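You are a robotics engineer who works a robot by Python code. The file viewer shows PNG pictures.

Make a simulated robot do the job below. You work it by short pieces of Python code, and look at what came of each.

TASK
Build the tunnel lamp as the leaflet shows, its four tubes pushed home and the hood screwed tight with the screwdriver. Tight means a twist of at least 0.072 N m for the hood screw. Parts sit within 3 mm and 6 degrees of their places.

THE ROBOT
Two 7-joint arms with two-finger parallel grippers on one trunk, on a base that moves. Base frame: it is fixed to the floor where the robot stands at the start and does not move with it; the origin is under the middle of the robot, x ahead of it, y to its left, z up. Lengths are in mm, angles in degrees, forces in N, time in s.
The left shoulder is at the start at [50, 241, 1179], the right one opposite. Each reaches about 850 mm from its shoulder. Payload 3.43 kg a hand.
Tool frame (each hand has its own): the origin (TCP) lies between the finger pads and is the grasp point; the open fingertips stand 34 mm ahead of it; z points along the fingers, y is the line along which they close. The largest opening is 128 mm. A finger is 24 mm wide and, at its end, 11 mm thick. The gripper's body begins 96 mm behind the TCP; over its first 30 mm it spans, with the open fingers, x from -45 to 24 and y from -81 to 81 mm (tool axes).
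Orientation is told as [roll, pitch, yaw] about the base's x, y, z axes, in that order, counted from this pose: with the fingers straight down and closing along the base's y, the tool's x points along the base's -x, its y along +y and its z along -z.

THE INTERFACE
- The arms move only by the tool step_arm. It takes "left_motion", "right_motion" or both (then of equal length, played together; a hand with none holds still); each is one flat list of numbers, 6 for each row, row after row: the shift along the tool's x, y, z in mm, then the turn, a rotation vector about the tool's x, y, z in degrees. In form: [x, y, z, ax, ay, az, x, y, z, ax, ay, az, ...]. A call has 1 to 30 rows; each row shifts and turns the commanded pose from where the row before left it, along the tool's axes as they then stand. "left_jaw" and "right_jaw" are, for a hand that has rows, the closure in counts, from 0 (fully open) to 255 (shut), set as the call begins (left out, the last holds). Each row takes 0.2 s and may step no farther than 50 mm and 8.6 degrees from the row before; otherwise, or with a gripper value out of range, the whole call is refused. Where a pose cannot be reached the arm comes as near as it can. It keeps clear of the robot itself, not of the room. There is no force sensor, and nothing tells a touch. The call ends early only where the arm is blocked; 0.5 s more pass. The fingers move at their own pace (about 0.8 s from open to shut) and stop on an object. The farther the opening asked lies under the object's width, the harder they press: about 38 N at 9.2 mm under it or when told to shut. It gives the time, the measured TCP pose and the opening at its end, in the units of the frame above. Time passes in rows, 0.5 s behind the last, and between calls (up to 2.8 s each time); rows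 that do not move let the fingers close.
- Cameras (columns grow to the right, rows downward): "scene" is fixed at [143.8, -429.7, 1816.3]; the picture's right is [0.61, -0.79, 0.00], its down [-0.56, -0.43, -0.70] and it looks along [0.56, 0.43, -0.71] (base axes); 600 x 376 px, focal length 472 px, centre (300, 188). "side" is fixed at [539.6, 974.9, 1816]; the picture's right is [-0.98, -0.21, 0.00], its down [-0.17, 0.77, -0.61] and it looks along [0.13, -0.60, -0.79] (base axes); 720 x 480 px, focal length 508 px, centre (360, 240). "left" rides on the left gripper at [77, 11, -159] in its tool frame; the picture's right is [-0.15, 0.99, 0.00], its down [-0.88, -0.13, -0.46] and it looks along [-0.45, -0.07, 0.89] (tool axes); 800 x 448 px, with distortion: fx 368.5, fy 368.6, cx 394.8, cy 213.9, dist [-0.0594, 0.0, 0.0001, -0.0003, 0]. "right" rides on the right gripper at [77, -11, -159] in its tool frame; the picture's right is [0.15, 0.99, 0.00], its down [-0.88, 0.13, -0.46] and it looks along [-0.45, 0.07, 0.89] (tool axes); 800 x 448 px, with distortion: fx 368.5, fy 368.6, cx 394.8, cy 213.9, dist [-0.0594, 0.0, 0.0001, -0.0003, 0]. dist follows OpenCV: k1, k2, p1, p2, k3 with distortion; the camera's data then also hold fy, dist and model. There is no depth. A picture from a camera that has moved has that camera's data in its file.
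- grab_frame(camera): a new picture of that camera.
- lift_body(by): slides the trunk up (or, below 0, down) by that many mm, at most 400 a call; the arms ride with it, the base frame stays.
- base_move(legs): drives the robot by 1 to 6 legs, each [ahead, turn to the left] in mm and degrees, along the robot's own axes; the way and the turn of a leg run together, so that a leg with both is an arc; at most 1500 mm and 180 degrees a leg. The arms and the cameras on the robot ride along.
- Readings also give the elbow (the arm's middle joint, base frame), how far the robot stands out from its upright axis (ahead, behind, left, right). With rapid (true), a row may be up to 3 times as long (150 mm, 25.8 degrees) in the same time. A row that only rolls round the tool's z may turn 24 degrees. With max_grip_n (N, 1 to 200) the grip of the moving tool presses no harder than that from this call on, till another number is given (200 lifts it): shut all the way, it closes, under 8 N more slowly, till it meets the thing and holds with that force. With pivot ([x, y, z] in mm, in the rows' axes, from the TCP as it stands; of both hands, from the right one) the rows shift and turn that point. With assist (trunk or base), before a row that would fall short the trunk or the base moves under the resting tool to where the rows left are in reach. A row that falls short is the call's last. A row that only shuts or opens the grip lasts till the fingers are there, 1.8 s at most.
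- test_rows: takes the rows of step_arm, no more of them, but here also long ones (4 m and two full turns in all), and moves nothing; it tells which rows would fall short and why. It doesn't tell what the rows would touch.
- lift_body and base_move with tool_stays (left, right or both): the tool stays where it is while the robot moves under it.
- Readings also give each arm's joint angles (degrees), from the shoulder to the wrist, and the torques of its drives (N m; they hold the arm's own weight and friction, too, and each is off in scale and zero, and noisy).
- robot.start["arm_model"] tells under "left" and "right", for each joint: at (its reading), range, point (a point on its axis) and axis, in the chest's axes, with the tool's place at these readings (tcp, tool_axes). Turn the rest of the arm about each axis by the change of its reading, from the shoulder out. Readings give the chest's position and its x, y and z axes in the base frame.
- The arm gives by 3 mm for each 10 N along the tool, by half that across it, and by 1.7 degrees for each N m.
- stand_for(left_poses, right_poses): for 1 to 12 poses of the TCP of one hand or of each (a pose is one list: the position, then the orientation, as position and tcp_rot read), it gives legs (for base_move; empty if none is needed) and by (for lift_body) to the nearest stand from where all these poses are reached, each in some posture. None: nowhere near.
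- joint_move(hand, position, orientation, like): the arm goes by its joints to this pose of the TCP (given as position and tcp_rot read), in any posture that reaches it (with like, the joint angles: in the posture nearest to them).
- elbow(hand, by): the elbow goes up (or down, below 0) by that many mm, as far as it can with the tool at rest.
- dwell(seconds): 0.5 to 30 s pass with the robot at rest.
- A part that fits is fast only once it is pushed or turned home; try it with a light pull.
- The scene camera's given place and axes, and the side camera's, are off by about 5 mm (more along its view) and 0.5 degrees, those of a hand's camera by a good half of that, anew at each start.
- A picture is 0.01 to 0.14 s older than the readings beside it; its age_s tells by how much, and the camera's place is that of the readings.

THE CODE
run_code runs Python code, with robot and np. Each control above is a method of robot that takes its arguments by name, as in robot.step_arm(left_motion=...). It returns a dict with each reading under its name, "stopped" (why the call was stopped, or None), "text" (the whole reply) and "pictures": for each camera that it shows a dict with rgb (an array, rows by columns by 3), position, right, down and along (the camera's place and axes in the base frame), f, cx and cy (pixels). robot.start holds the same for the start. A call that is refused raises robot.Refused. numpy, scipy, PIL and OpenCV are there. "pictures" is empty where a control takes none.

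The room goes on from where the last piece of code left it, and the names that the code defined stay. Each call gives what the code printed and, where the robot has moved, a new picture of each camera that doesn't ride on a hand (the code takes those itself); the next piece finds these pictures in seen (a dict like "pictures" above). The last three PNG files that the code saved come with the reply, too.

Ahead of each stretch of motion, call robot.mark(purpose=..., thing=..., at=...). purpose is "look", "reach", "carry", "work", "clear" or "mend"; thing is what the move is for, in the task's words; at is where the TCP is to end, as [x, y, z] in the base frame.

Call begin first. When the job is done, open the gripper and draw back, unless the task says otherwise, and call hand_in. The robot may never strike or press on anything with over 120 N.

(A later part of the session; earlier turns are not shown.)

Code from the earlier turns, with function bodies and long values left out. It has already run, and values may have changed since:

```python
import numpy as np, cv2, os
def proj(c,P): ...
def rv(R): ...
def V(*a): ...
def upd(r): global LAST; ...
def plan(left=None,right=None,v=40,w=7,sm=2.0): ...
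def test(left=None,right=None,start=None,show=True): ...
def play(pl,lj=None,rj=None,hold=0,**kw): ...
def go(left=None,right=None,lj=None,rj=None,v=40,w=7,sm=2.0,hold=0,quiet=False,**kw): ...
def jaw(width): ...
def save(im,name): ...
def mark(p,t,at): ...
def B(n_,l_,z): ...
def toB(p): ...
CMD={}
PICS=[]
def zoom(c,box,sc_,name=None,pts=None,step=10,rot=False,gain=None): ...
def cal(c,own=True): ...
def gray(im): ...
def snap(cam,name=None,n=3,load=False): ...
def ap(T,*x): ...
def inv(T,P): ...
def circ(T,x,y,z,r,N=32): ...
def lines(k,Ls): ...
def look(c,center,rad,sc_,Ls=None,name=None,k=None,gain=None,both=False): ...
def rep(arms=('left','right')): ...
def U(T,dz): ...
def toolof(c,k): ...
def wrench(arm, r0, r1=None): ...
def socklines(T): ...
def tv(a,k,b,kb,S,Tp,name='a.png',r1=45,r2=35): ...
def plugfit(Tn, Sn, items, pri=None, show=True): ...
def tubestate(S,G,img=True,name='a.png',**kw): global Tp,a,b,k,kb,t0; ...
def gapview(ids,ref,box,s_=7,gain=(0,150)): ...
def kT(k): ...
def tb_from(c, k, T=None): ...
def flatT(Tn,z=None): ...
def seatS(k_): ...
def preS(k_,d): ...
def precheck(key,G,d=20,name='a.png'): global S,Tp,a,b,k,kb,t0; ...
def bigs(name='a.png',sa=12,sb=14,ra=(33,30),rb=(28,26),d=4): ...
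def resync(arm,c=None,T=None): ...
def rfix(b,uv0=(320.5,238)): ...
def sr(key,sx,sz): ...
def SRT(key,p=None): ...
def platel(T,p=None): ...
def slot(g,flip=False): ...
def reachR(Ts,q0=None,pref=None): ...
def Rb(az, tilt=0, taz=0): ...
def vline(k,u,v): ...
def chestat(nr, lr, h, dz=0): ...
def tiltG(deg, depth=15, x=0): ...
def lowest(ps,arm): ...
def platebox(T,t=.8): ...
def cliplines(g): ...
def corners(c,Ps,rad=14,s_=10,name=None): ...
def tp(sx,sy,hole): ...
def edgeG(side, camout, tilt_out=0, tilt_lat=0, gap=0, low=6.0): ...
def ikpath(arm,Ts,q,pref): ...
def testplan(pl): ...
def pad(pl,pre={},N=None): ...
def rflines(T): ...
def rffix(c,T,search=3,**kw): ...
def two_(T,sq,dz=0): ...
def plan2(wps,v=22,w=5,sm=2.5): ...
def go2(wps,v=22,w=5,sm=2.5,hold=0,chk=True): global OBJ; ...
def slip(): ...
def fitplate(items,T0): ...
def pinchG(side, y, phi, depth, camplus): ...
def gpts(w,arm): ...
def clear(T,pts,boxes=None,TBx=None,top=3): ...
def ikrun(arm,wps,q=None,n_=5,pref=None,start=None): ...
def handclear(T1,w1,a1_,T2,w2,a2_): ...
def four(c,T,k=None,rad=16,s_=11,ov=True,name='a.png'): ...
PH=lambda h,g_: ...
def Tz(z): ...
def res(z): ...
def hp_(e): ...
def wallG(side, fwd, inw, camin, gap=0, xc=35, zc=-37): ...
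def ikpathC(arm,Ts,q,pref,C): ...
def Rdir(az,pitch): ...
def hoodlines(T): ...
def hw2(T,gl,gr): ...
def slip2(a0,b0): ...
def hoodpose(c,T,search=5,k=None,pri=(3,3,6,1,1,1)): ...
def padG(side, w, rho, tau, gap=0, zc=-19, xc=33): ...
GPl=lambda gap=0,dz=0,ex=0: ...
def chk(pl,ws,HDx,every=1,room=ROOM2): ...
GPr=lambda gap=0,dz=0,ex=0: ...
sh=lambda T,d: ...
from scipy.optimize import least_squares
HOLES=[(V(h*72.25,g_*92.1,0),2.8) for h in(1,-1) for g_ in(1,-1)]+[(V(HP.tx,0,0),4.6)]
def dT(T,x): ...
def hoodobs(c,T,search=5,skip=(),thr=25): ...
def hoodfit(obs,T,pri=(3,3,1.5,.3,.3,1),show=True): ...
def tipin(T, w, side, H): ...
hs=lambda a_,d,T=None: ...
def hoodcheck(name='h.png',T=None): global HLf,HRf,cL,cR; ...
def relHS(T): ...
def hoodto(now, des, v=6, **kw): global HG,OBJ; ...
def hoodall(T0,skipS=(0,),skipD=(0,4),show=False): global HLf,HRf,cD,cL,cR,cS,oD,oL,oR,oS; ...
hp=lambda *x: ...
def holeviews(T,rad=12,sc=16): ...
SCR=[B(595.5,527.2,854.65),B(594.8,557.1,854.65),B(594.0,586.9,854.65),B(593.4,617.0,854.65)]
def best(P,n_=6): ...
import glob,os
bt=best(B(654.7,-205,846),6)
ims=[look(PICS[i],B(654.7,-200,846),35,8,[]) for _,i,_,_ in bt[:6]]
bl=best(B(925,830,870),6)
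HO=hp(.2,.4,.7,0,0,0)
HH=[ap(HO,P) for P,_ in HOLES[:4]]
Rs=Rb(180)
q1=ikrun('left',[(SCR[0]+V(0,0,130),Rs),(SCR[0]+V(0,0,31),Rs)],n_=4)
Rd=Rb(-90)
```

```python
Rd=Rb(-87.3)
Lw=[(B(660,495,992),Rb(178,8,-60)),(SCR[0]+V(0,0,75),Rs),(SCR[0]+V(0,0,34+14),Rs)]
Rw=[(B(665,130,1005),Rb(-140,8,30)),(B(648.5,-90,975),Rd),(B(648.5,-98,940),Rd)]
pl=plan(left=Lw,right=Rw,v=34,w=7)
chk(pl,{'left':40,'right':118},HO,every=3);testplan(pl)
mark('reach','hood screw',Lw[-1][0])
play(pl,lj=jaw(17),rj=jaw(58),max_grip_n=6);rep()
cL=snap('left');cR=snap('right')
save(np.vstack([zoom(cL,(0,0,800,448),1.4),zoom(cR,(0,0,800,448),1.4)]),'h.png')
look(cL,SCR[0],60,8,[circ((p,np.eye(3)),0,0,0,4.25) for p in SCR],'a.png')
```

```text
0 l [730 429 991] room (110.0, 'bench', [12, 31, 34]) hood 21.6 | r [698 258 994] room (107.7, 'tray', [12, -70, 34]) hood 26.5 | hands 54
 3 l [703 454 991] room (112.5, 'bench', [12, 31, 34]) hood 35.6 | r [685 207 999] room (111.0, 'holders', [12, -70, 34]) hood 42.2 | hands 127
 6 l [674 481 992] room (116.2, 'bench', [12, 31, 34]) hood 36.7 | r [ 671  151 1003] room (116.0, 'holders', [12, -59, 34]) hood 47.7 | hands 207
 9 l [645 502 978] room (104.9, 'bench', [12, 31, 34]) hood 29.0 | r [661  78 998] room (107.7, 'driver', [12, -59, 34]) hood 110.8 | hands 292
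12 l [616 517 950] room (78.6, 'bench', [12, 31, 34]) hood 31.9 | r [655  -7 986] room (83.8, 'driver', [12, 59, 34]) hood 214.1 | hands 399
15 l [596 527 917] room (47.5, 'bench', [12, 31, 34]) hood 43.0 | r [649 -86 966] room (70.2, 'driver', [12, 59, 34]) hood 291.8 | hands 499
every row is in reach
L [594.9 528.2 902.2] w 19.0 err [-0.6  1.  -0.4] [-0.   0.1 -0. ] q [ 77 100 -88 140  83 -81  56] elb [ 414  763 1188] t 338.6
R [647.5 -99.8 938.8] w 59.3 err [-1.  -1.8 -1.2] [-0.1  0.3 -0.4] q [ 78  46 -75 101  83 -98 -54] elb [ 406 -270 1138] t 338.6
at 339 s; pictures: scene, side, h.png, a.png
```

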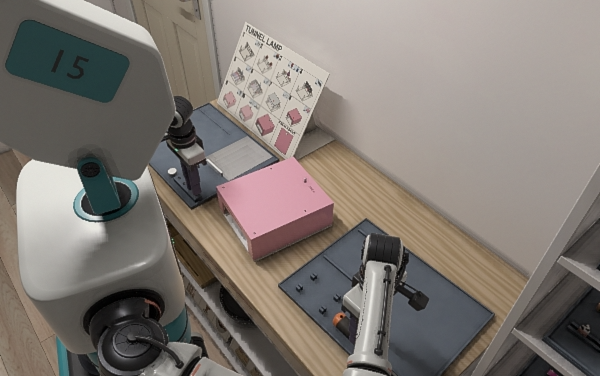

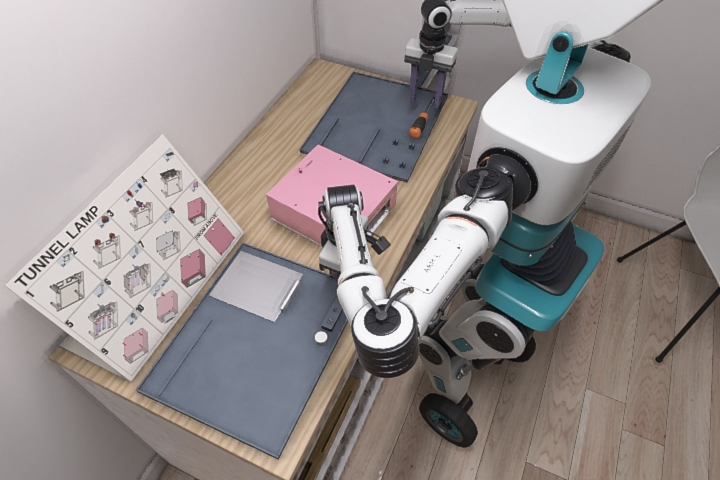

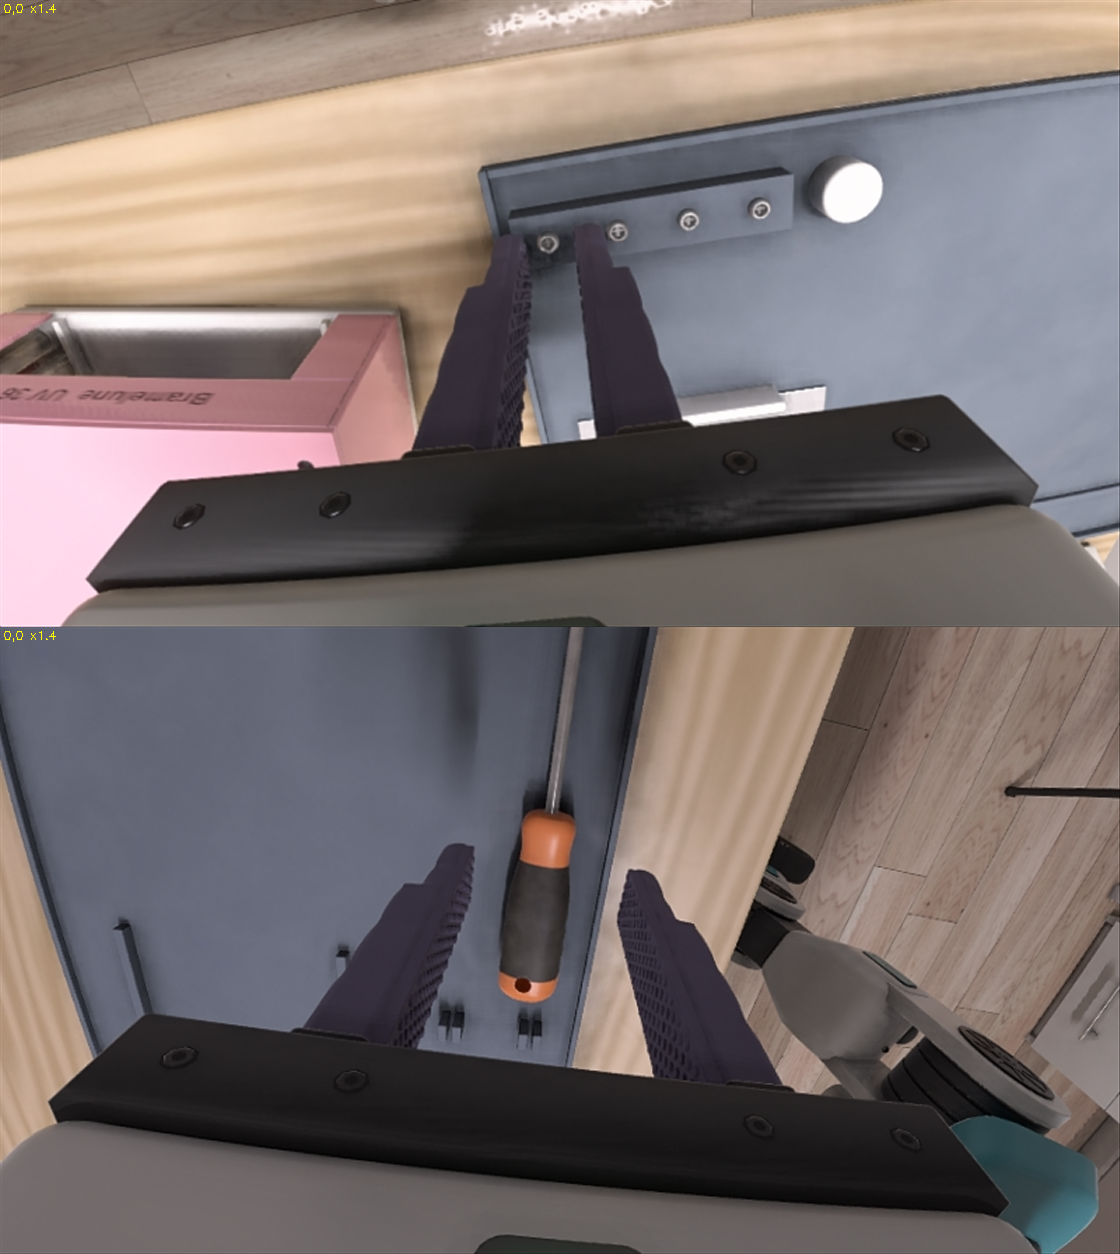

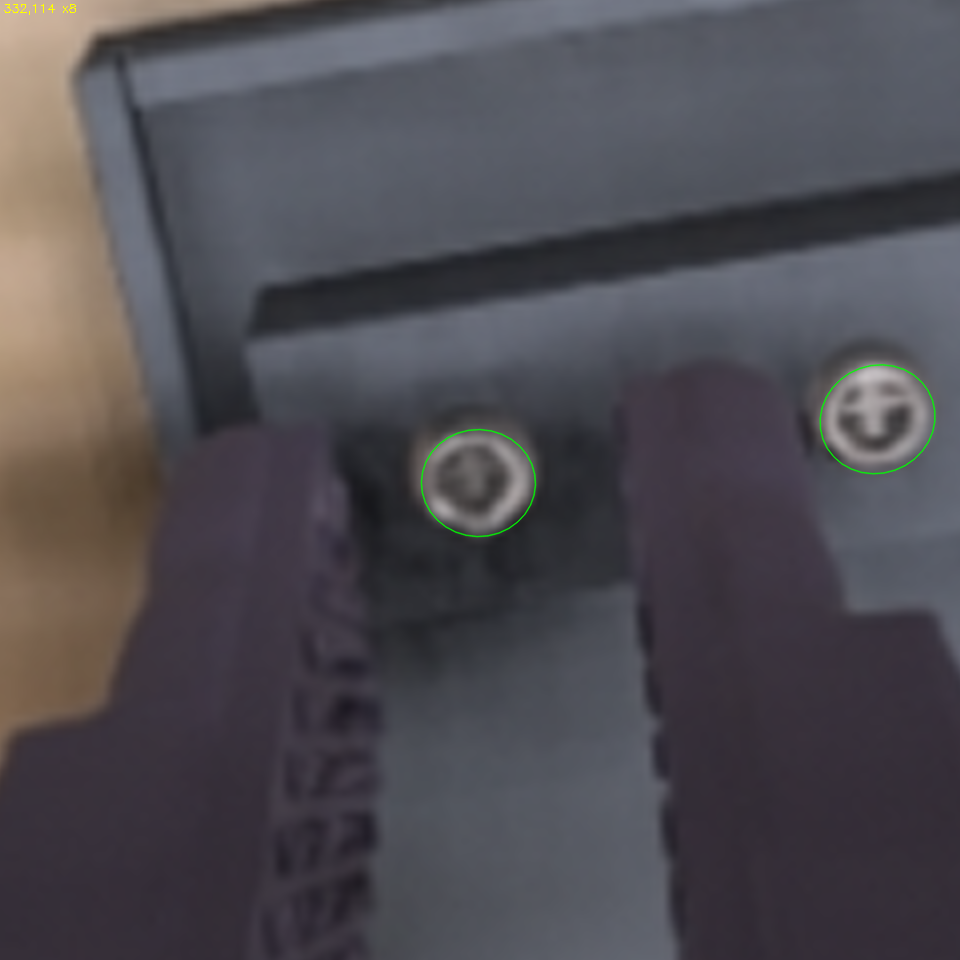

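```python
def rectP(c,k,P,half,res,ex=None,ey_=None):
    ex=B(1,0,0) if ex is None else ex;ey_=B(0,1,0) if ey_ is None else ey_
    g=np.arange(-half*res,half*res+1)/res;X,Y=np.meshgrid(g,g);pts=P+X.reshape(-1,1)*ex+Y.reshape(-1,1)*ey_
    uv=proj(k,pts).reshape(len(g),len(g),2).astype(np.float32)
    return cv2.remap(c['rgb'],uv[...,0],uv[...,1],cv2.INTER_CUBIC),g
def ringfind(c,k,P,r=3.3,search=2.5,res=8):
    im,g=rectP(c,k,P,int(r+2.5+search)+1,res);G=gray(im).astype(np.float32)
    h=int((r+2)*res);t=np.arange(-h,h+1)/res;X,Y=np.meshgrid(t,t);R_=np.hypot(X,Y)
    T=np.exp(-((R_-r)/.55)**2);To=np.exp(-((R_-r-1.3)/.5)**2)+np.exp(-((R_-r+1.3)/.5)**2);T=T/T.sum()-To/To.sum()
    S=cv2.filter2D(G,-1,T.astype(np.float32));X,Y=np.meshgrid(g,g);S[np.hypot(X,Y)>search]=-1e9
    j,i=np.unravel_index(S.argmax(),S.shape);return P+B(g[i],g[j],0),S.max()
k=cal(cL);Tt=toolof(cL,k)
Q=[ringfind(cL,k,p) for p in SCR];print([(toB(p).round(2),round(float(s))) for p,s in Q]);print([round(float(np.linalg.norm(Q[i+1][0]-Q[i][0])),2) for i in range(3)])
print('in tool',inv(Tt,Q[0][0]).round(2),'tool-cmd',toB(Tt[0]-CMD['left'][0]).round(2))
# earlier views of the same heads for their height
for i in(19,30,62,38):
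    c_=PICS[i];k_=cal(c_);print(i,[(toB(ringfind(c_,k_,p)[0]-p)[:2].round(2).tolist()) for p in SCR[:3]])
hd=lambda p:[circ((p,np.eye(3)),0,0,z_,r_) for z_,r_ in((0,3.3),(-1.5,4.5),(-3.7,4.5))]
save(np.hstack([look(PICS[62],SCR[1],18,20,hd(ringfind(PICS[62],cal(PICS[62]),SCR[1])[0])),look(PICS[62],SCR[1],18,20,[])]),'a.png')
save(np.hstack([look(cL,SCR[2],18,20,hd(Q[2][0])),look(cL,SCR[2],18,20,[])]),'b.png')
```

```text
[(array([595.25, 526.95, 854.65]), 52), (array([594.55, 556.98, 854.65]), 47), (array([593.75, 587.02, 854.65]), 68), (array([593.03, 617.12, 854.65]), 68)]
[30.03, 30.06, 30.11]
in tool [-0.03 -1.41 48.13] tool-cmd [-0.23  1.17  0.13]
19 [[0.25, -0.5], [0.25, -0.37], [0.25, -0.0]]
30 [[-2.5, 0.0], [-0.12, -0.62], [0.0, -0.25]]
62 [[0.25, -0.5], [0.12, -0.5], [0.25, -0.37]]
38 [[0.12, -0.5], [0.12, -0.5], [0.25, -0.0]]
at 339 s; pictures: a.png, b.png
```

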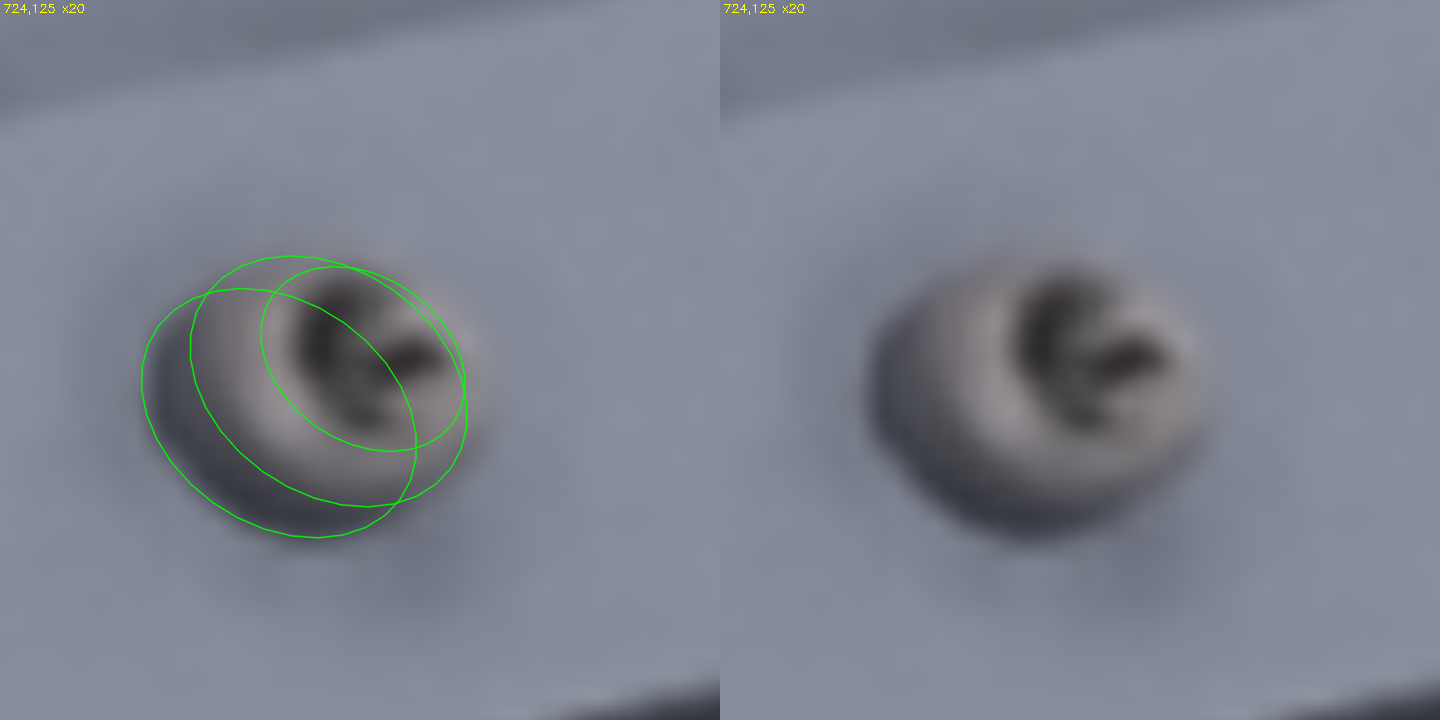

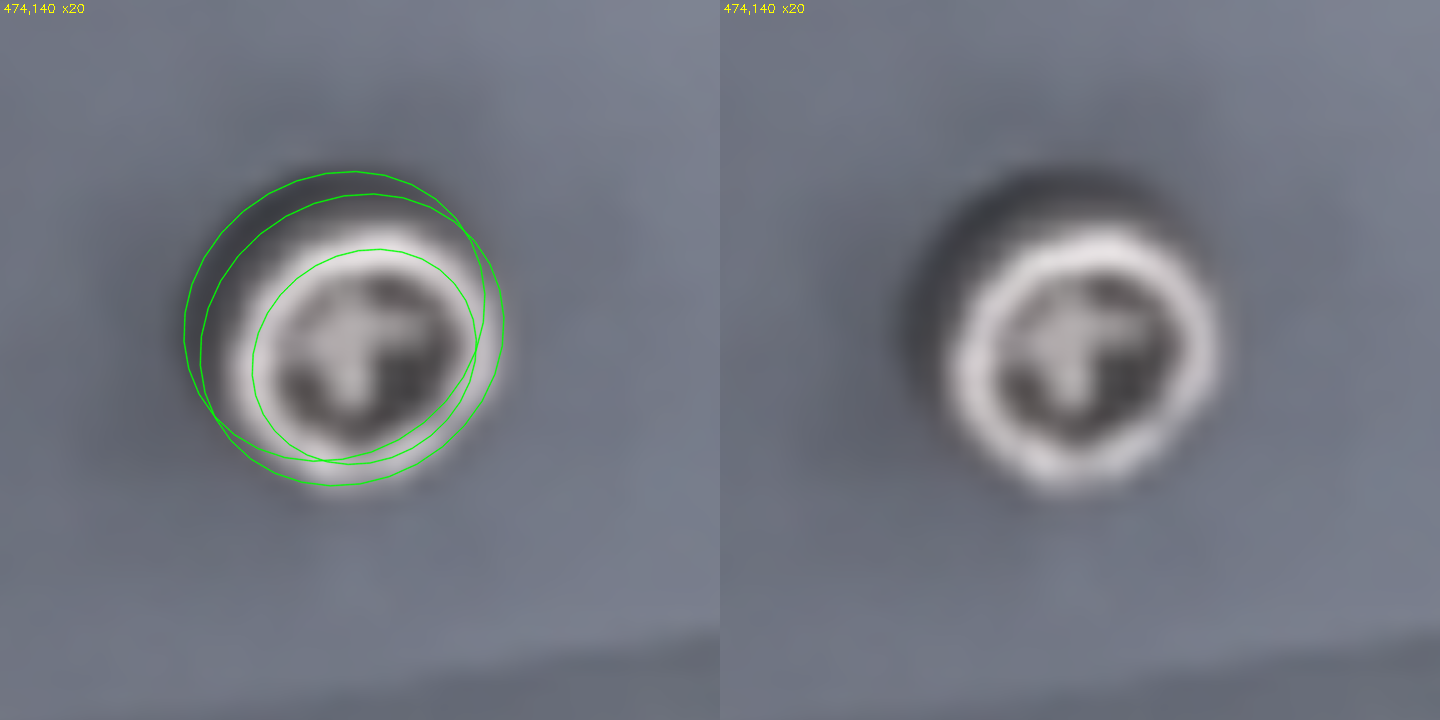

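```python
def tmove(arm,d,T=None):
    T=T or CMD[arm];return (T[0]+T[1]@V(*d),T[1])
r0=LAST
T1=tmove('left',(.1,-1.4,10));T2=tmove('left',(.1,-1.4,17.3))
go(left=[T1,(T2[0],T2[1],4)],v=7,sm=2)
print(wrench('left',r0))
c1=snap('left');k=cal(c1);Tt=toolof(c1,k)
Q=[ringfind(c1,k,p) for p in SCR];print([round(float(np.linalg.norm(Q[i+1][0]-Q[i][0])),2) for i in range(3)],'in tool',inv(Tt,Q[0][0]).round(2))
look(c1,SCR[0],40,10,hd(Q[0][0]),'a.png')
```

```text
L [595.8 528.1 885.7] w 16.3 err [0.4 2.3 0.4] [-0.   0.1 -0. ] q [ 74  99 -90 140  80 -78  57] elb [ 419  763 1189] t 340.3
[-0.4  -0.3  -0.4   0.09 -0.17  0.04]
[30.16, 30.19, 30.11] in tool [ 0.51 -0.54 31.33]
at 340 s; pictures: scene, side, a.png
```

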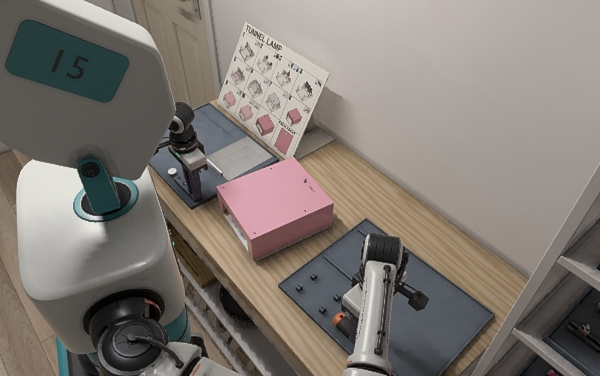

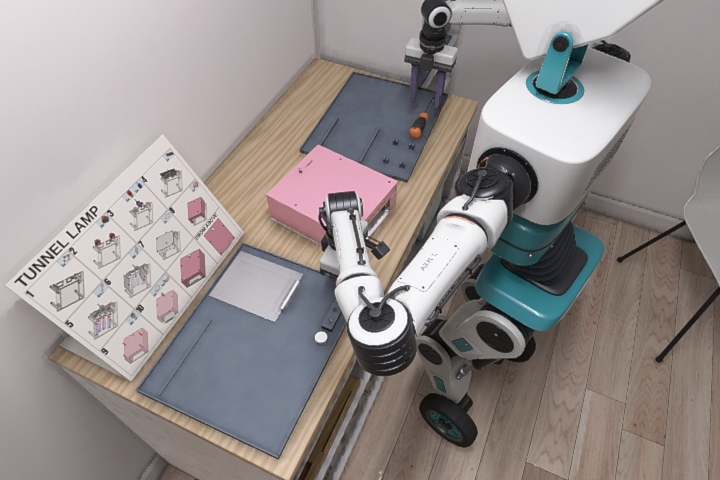

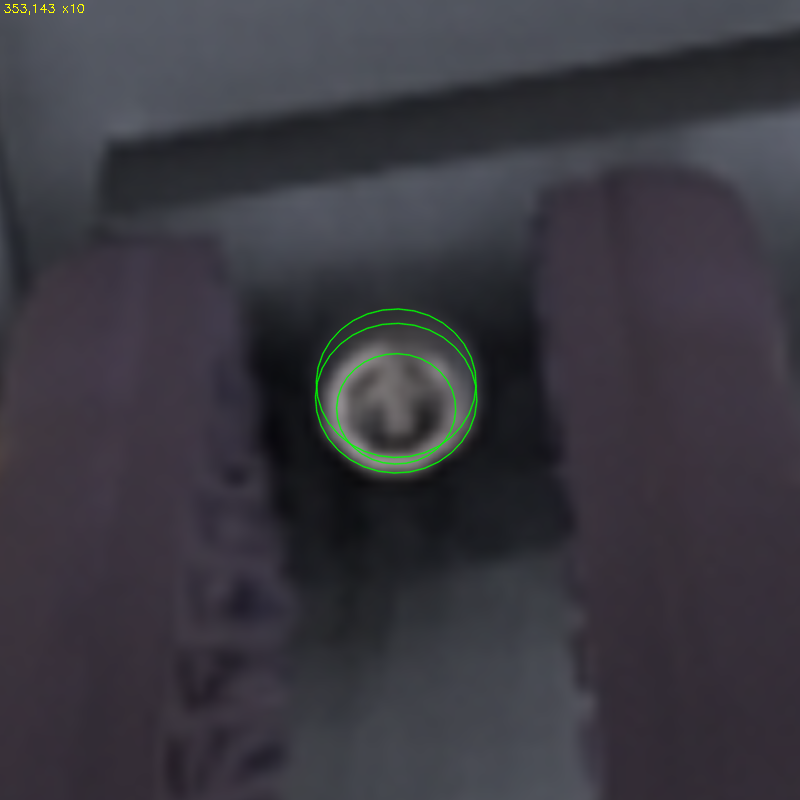

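```python
r0=LAST
T2=tmove('left',(.6,-.5,.8))
play({'left':[T2]*5},lj=255,max_grip_n=8);rep(('left',));print(wrench('left',r0))
c1=snap('left');k=cal(c1);Tt=toolof(c1,k)
Q=[ringfind(c1,k,p) for p in SCR];print([round(float(np.linalg.norm(Q[i+1][0]-Q[i][0])),2) for i in range(3)],'in tool',inv(Tt,Q[0][0]).round(2))
look(c1,SCR[0],40,10,[],'a.png')
```

```text
L [595.5 527.4 886.1] w 8.2 err [0.7 2.1 1.5] [-0.   0.1 -0. ] q [ 74  99 -90 140  80 -78  57] elb [ 424  763 1188] t 341.4
[ 0.1   1.1   2.8  -0.19  0.09  0.  ]
[30.29, 30.06, 30.24] in tool [-0.09  0.09 30.89]
at 341 s; pictures: scene, side, a.png
```

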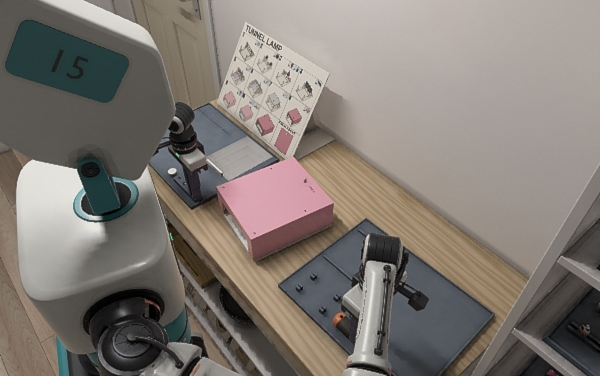

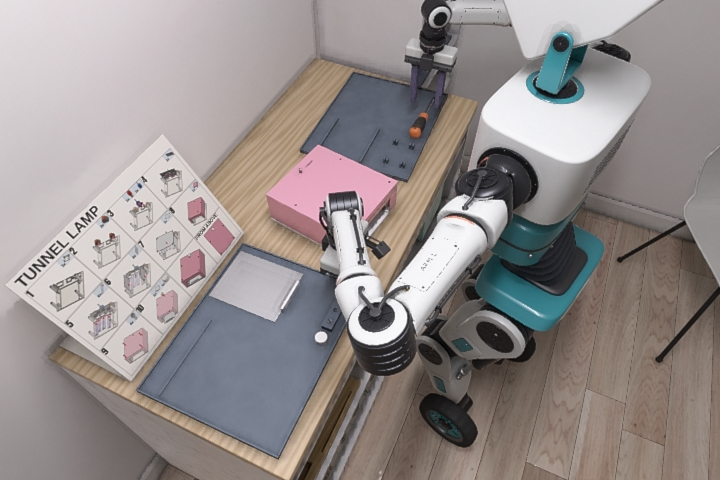

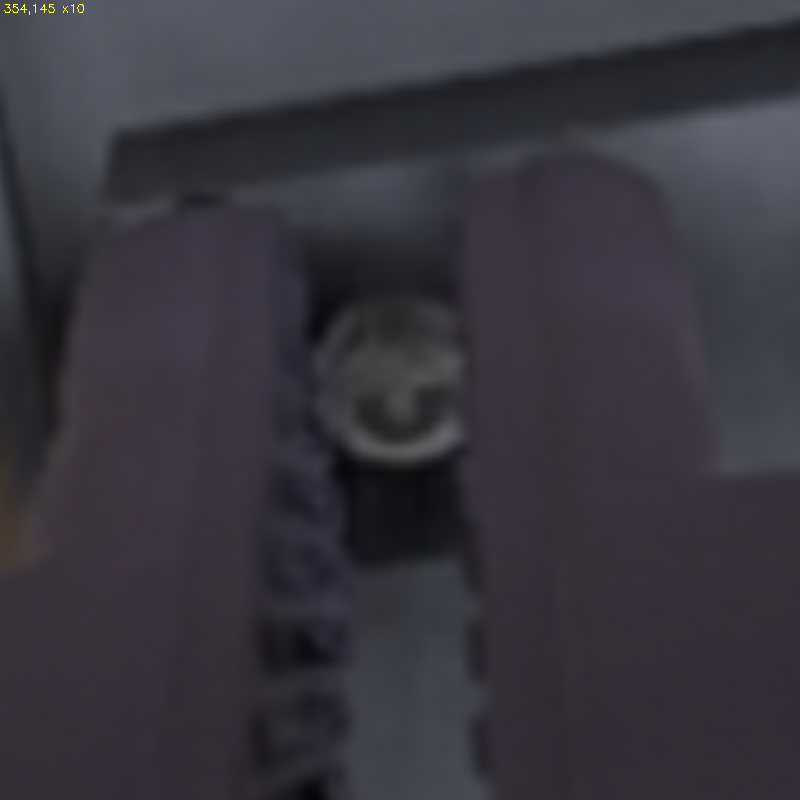

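```python
PICK={0:CMD['left']};cPick=c1
mark('carry','hood screw',HH[1]+V(0,0,44))
go(left=[(U(CMD['left'],8)[0],Rs,5),U(CMD['left'],32)],v=12,sm=2)
c1=snap('left');k=cal(c1);Tt=toolof(c1,k);cS=snap('scene')
scr=lambda T,x=0,y=0,L=12,z0=30.3:[circ(T,x,y,z0,3.3),circ(T,x,y,z0+3.7,4.5),circ(T,x,y,z0+3.7+L,2.2)]
save(np.hstack([look(c1,ap(Tt,V(0,0,36)),30,12,[],gain=(10,170)),look(c1,ap(Tt,V(0,0,36)),30,12,scr(Tt),gain=(10,170))]),'a.png')
look(cS,ap(Tt,V(0,0,36)),25,20,[],'b.png')
```

```text
L [595.2 527.9 917.4] w 8.2 err [0.4 2.6 0.8] [-0.   0.1 -0. ] q [ 77 100 -85 141  86 -83  56] elb [ 412  764 1191] t 342.9
at 343 s; pictures: scene, side, a.png, b.png
```

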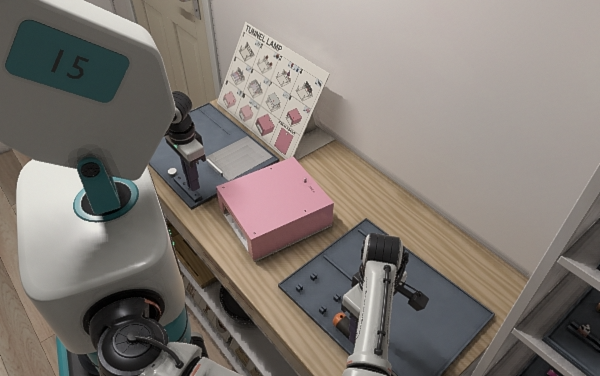

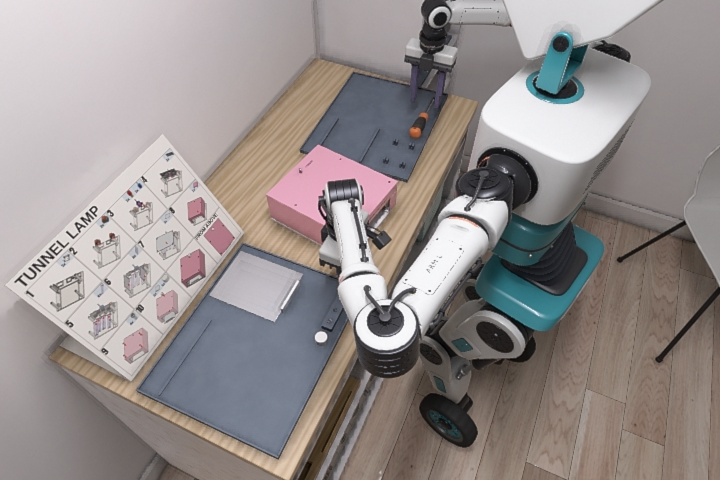

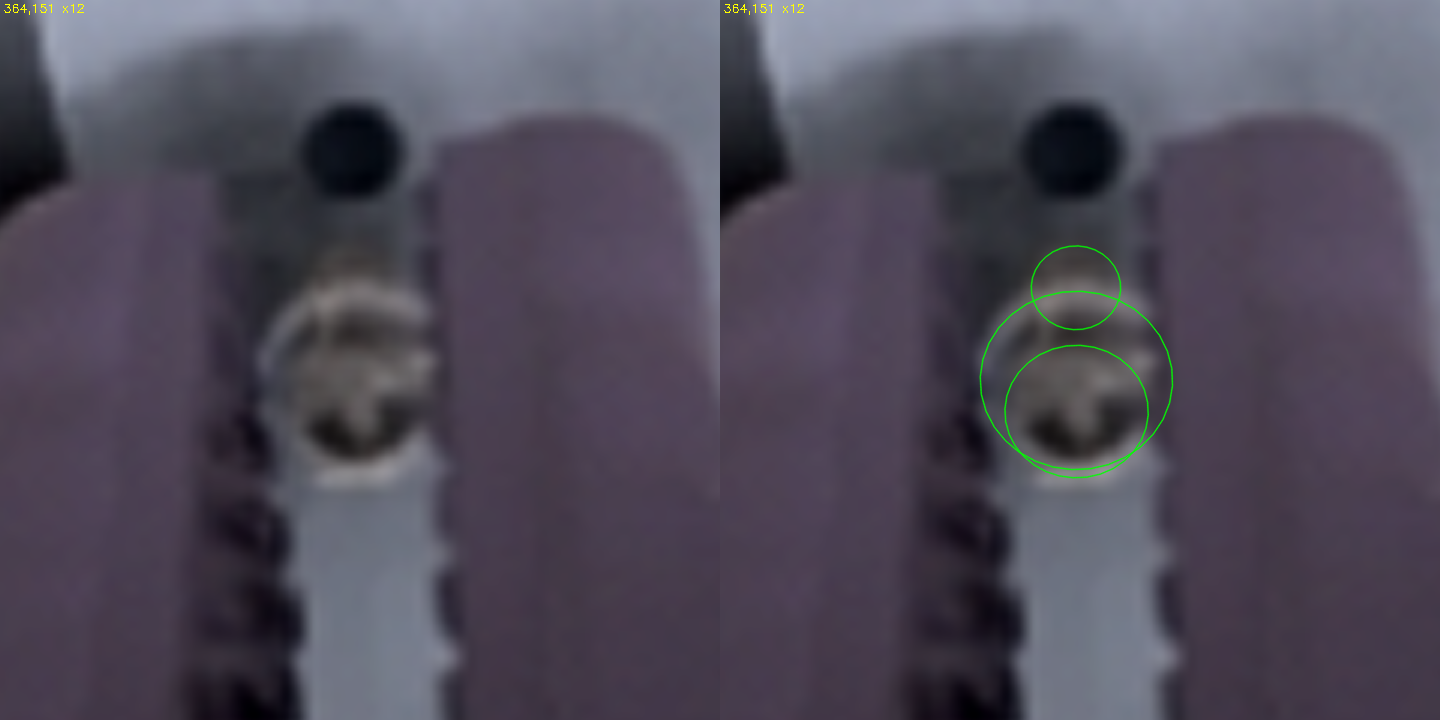

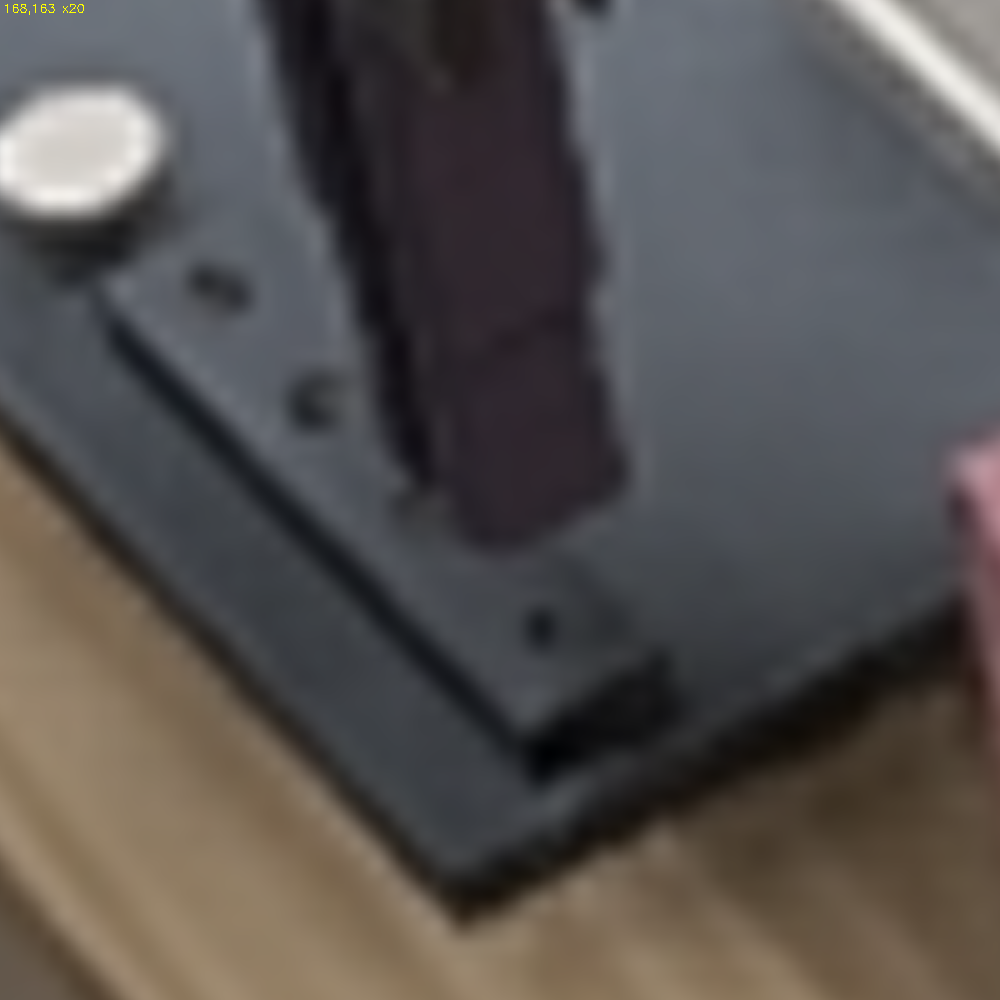

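```python
mark('carry','hood screw',HH[2]+V(0,0,43))
Th=(HH[2]+V(0,0,64),Rs)
go(left=[(B(600,515,985),Rs),(HH[2]+B(-8,18,72),Rs),Th],v=30,sm=2)
c1=snap('left');k=cal(c1);Tt=toolof(c1,k)
zoom(c1,(0,0,800,448),1.6,'h.png',pts=lines(k,hoodlines(HO)))
save(np.hstack([look(c1,ap(Tt,V(0,0,50)),30,12,[]),look(c1,ap(Tt,V(0,0,50)),30,12,scr(Tt)+hoodlines(HO)[-5:])]),'a.png')
```

```text
L [638.2 436.3 990.9] w 8.2 err [-1.4  2.9  0.6] [ 0.1  0.1 -0. ] q [  84   75  -72  134   97 -100   74] elb [ 540  712 1171] t 344.9
at 345 s; pictures: scene, side, h.png, a.png
```

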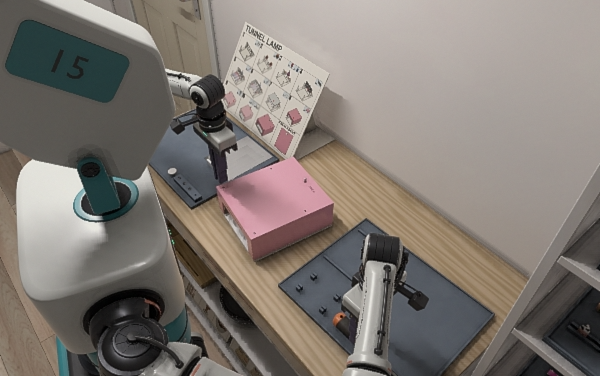

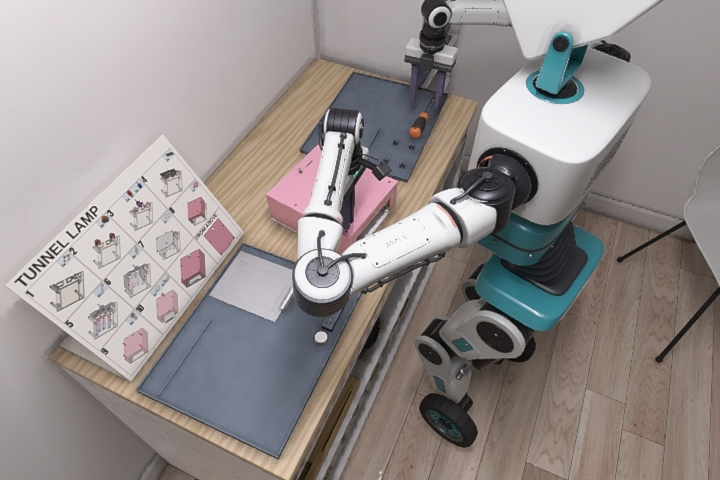

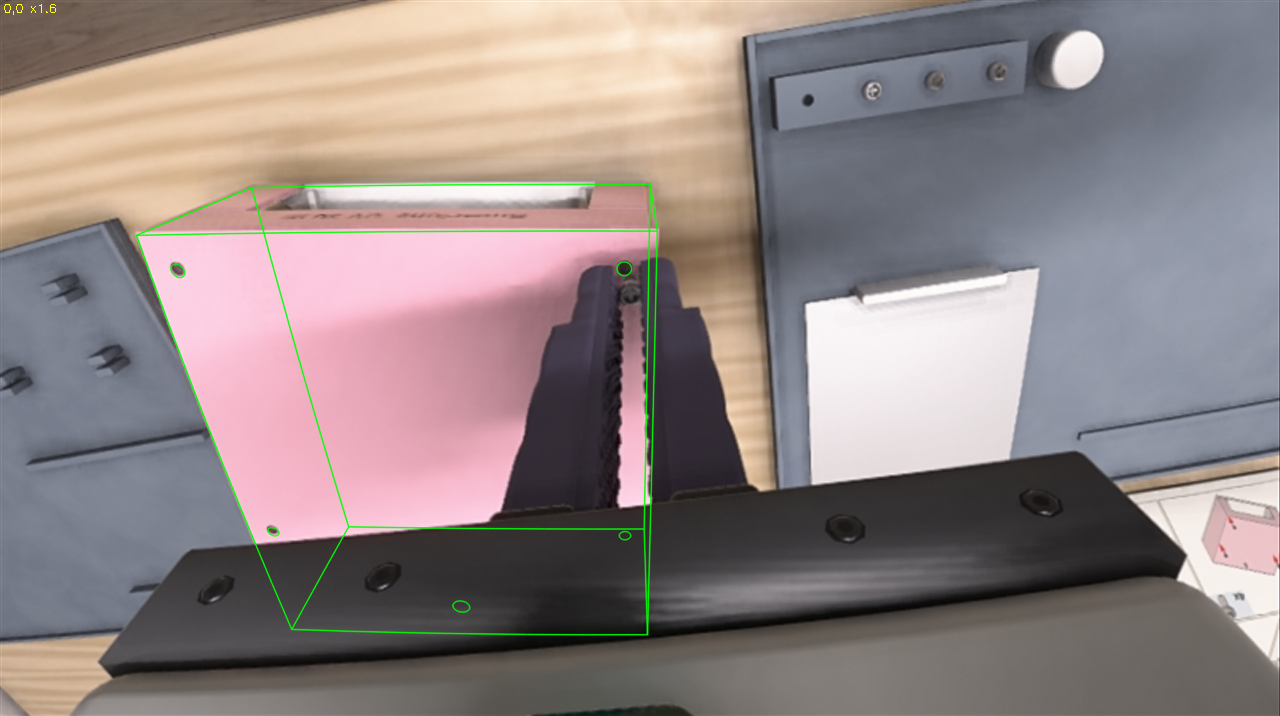

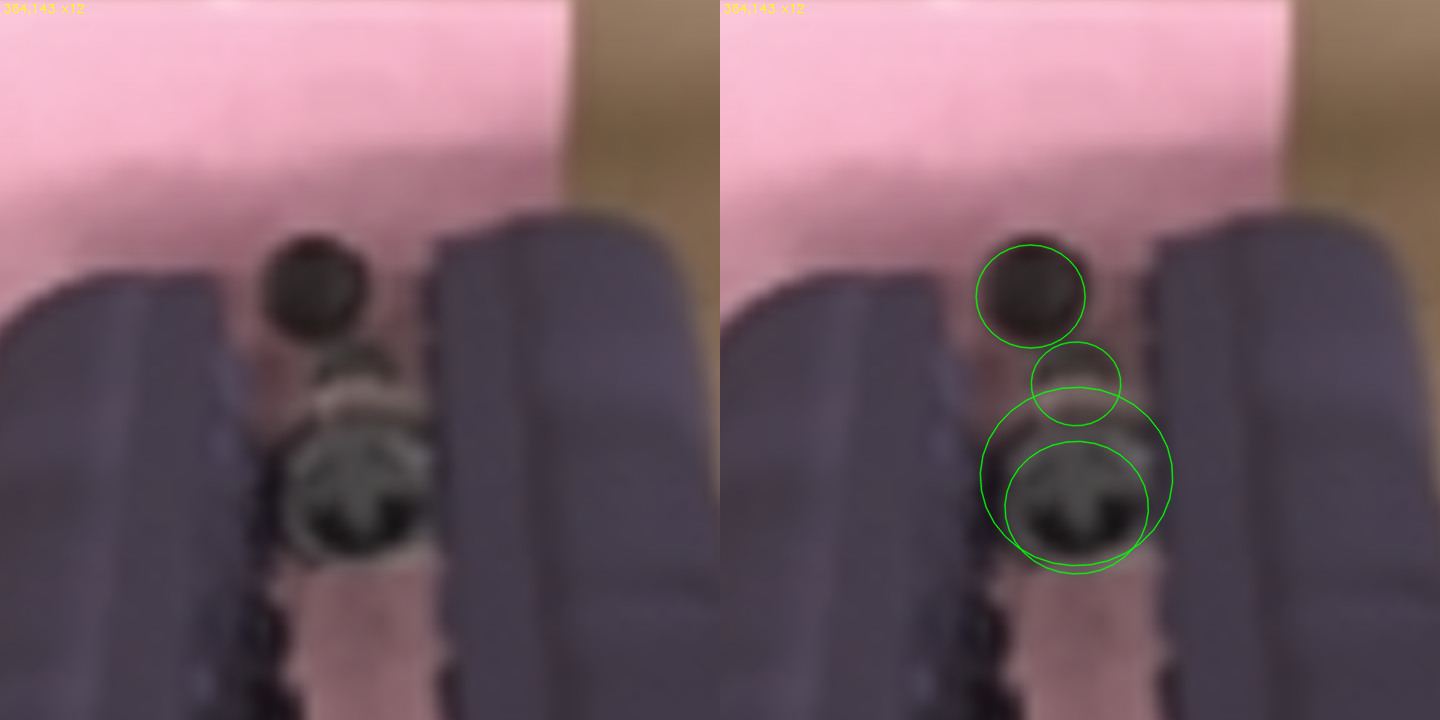

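```python
cH=snap('left',n=10);k=cal(cH);Tt=toolof(cH,k)
o=hoodobs(cH,HO,skip=(0,4),search=3);Hn=hoodfit(o,HO,pri=(3,3,3,.1,.1,1))
print('hole in tool',inv(Tt,ap(Hn,HOLES[2][0])).round(2),'hood',relHS(Hn))
ims=[]
for i in(2,3,1):
    P=ap(Hn,HOLES[i][0]);Ls=[circ(Hn,*HOLES[i][0][:2],0,2.9),circ(Hn,*HOLES[i][0][:2],-2.9,2.9),circ(Hn,*HOLES[i][0][:2],-2.9,2.2)]
    ims.append(np.vstack([look(cH,P,9,24,[],gain=(20,130)),look(cH,P,9,24,Ls,gain=(20,130))]))
save(np.hstack(ims),'a.png')
```

```text
dx [-0.65 -0.12 -0.13  0.   -0.   -0.1 ] res [(3, 122, [0.0, 0.0])]
hole in tool [-1.46 -2.61 64.88] hood [-0.45  0.28  0.57  0.   -0.   -0.1 ]
at 345 s; pictures: a.png
```

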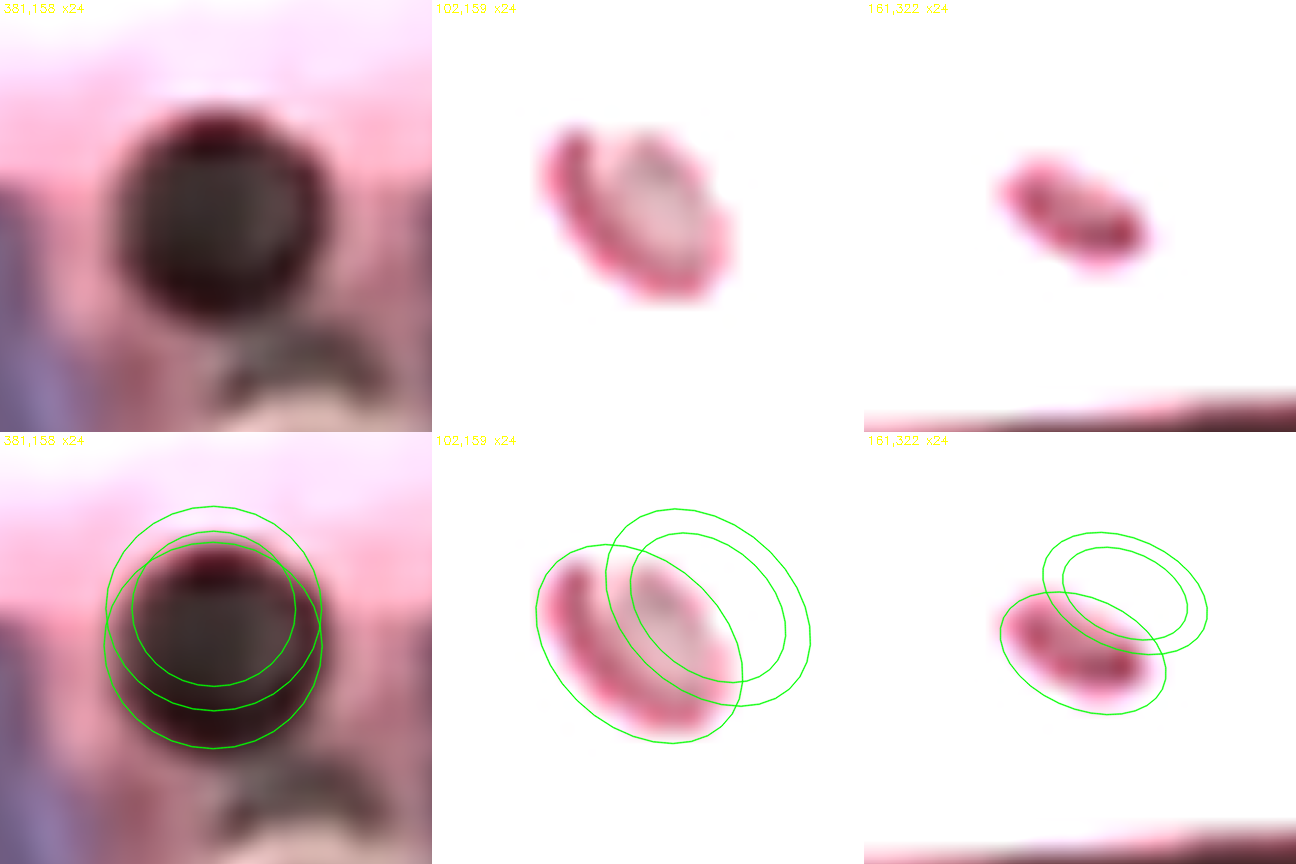

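```python
def rimfit(c,k,P,r=2.85,span=1.0,sign=1,it=3,ch=0,search=2.0):
    G=c['rgb'][...,ch].astype(np.float32);th=np.radians(np.arange(0,360,7.5));U_=np.outer(np.cos(th),B(1,0,0))+np.outer(np.sin(th),B(0,1,0))
    def prof(P,rs):
        uv=proj(k,(P+U_[:,None,:]*rs[None,:,None]).reshape(-1,3)).reshape(len(th),len(rs),2).astype(np.float32);return cv2.remap(G,uv[...,0],uv[...,1],cv2.INTER_CUBIC)
    g=np.arange(-search,search+.01,.25);sc=[(sign*np.median(np.diff(prof(P+B(a,b,0),V(r-.5,r+.5)),axis=1)),a,b) for a in g for b in g];_,a,b=max(sc);P=P+B(a,b,0)
    for _ in range(it):
        rs=np.arange(r-span,r+span,.05);D=sign*np.gradient(prof(P,rs),axis=1);D=cv2.GaussianBlur(D,(9,1),2);rr=rs[D.argmax(1)];w_=np.sqrt(np.clip(D.max(1)/np.median(D.max(1)),0,1.2))
        s=least_squares(lambda x:w_*(x[0]*np.cos(th)+x[1]*np.sin(th)+x[2]-rr),[0,0,r],loss='soft_l1',f_scale=.08);P=P+B(s.x[0],s.x[1],0);r=s.x[2]
    return P,r,np.median(abs(s.fun))
def hoodrims(c,T,idx,pri=(3,3,3,.1,.1,1),show=True):
    k=cal(c);ob=[]
    for i in idx:
        P,r_,e=rimfit(c,k,ap(T,HOLES[i][0]));ob.append((k,HOLES[i][0],proj(k,P)[0],i,r_*100))
    return hoodfit(ob,T,pri=pri,show=show)
Hn=hoodrims(cH,HO,(1,2,3));print('hole in tool',inv(Tt,ap(Hn,HOLES[2][0])).round(2),'hood',relHS(Hn))
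P,r_,e=rimfit(cH,k,ap(Hn,HOLES[2][0]));print(inv(Tt,P).round(2),r_,e,'tool tilt',toB(rv(Tt[1]@Rs.T)).round(2))
# the screw in the hand
print('head',inv(Tt,ringfind(cH,k,ap(Tt,V(0,0,30.3)))[0]).round(2))
kP=cal(cPick);TtP=toolof(cPick,kP);print('head at pick',inv(TtP,ringfind(cPick,kP,ap(TtP,V(0,0,30.3)))[0]).round(2))
```

```text
dx [-0.66 -0.11 -0.2  -0.01  0.04 -0.21] res [(1, 283, [0.1, 0.2]), (2, 293, [-0.1, 0.1]), (3, 286, [0.0, -0.2])]
hole in tool [-1.64 -2.5  64.92] hood [-0.46  0.29  0.5  -0.01  0.04 -0.21]
[-1.6  -2.4  64.92] 2.948727457883704 0.07594973100705366 tool tilt [0.06 0.09 0.04]
head [-0.13  0.37 30.3 ]
head at pick [ 0.12  0.13 30.3 ]
at 345 s; pictures: none, as the robot has not moved
```

```python
go(left=[tmove('left',(-1.65,-2.55,8)),tmove('left',(-1.65,-2.55,16))],v=8,sm=2)
c1=snap('left',n=6);k=cal(c1);Tt=toolof(c1,k)
Hn2=hoodrims(c1,Hn,(3,));
def camshift(c,T,idx,extra=()):
    return hoodrims(c,T,idx,pri=(1.5,1.5,.7,.05,.05,.1))
Hn2=camshift(c1,Hn,(3,));print('hole in tool',inv(Tt,ap(Hn2,HOLES[2][0])).round(2))
zoom(c1,(0,0,800,448),1.6,'h.png',pts=lines(k,hoodlines(Hn2)))
save(np.hstack([look(c1,ap(Tt,V(0,0,46)),22,16,[],gain=(10,200)),look(c1,ap(Tt,V(0,0,46)),22,16,scr(Tt)+hoodlines(Hn2),gain=(10,200))]),'a.png')
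```

```text
L [642.6 434.1 976.1] w 8.2 err [1.3 3.3 1.9] [-0.   0.1 -0. ] q [ 85  74 -77 133  94 -97  74] elb [ 538  716 1174] t 346.2
dx [ 1.4   0.41  0.16 -0.    0.    0.19] res [(3, 291, [-0.0, -0.0])]
dx [ 1.68  0.15  0.11 -0.    0.    0.01] res [(3, 291, [-0.0, -0.0])]
hole in tool [ 1.64 -0.62 50.37]
at 346 s; pictures: scene, side, h.png, a.png
```

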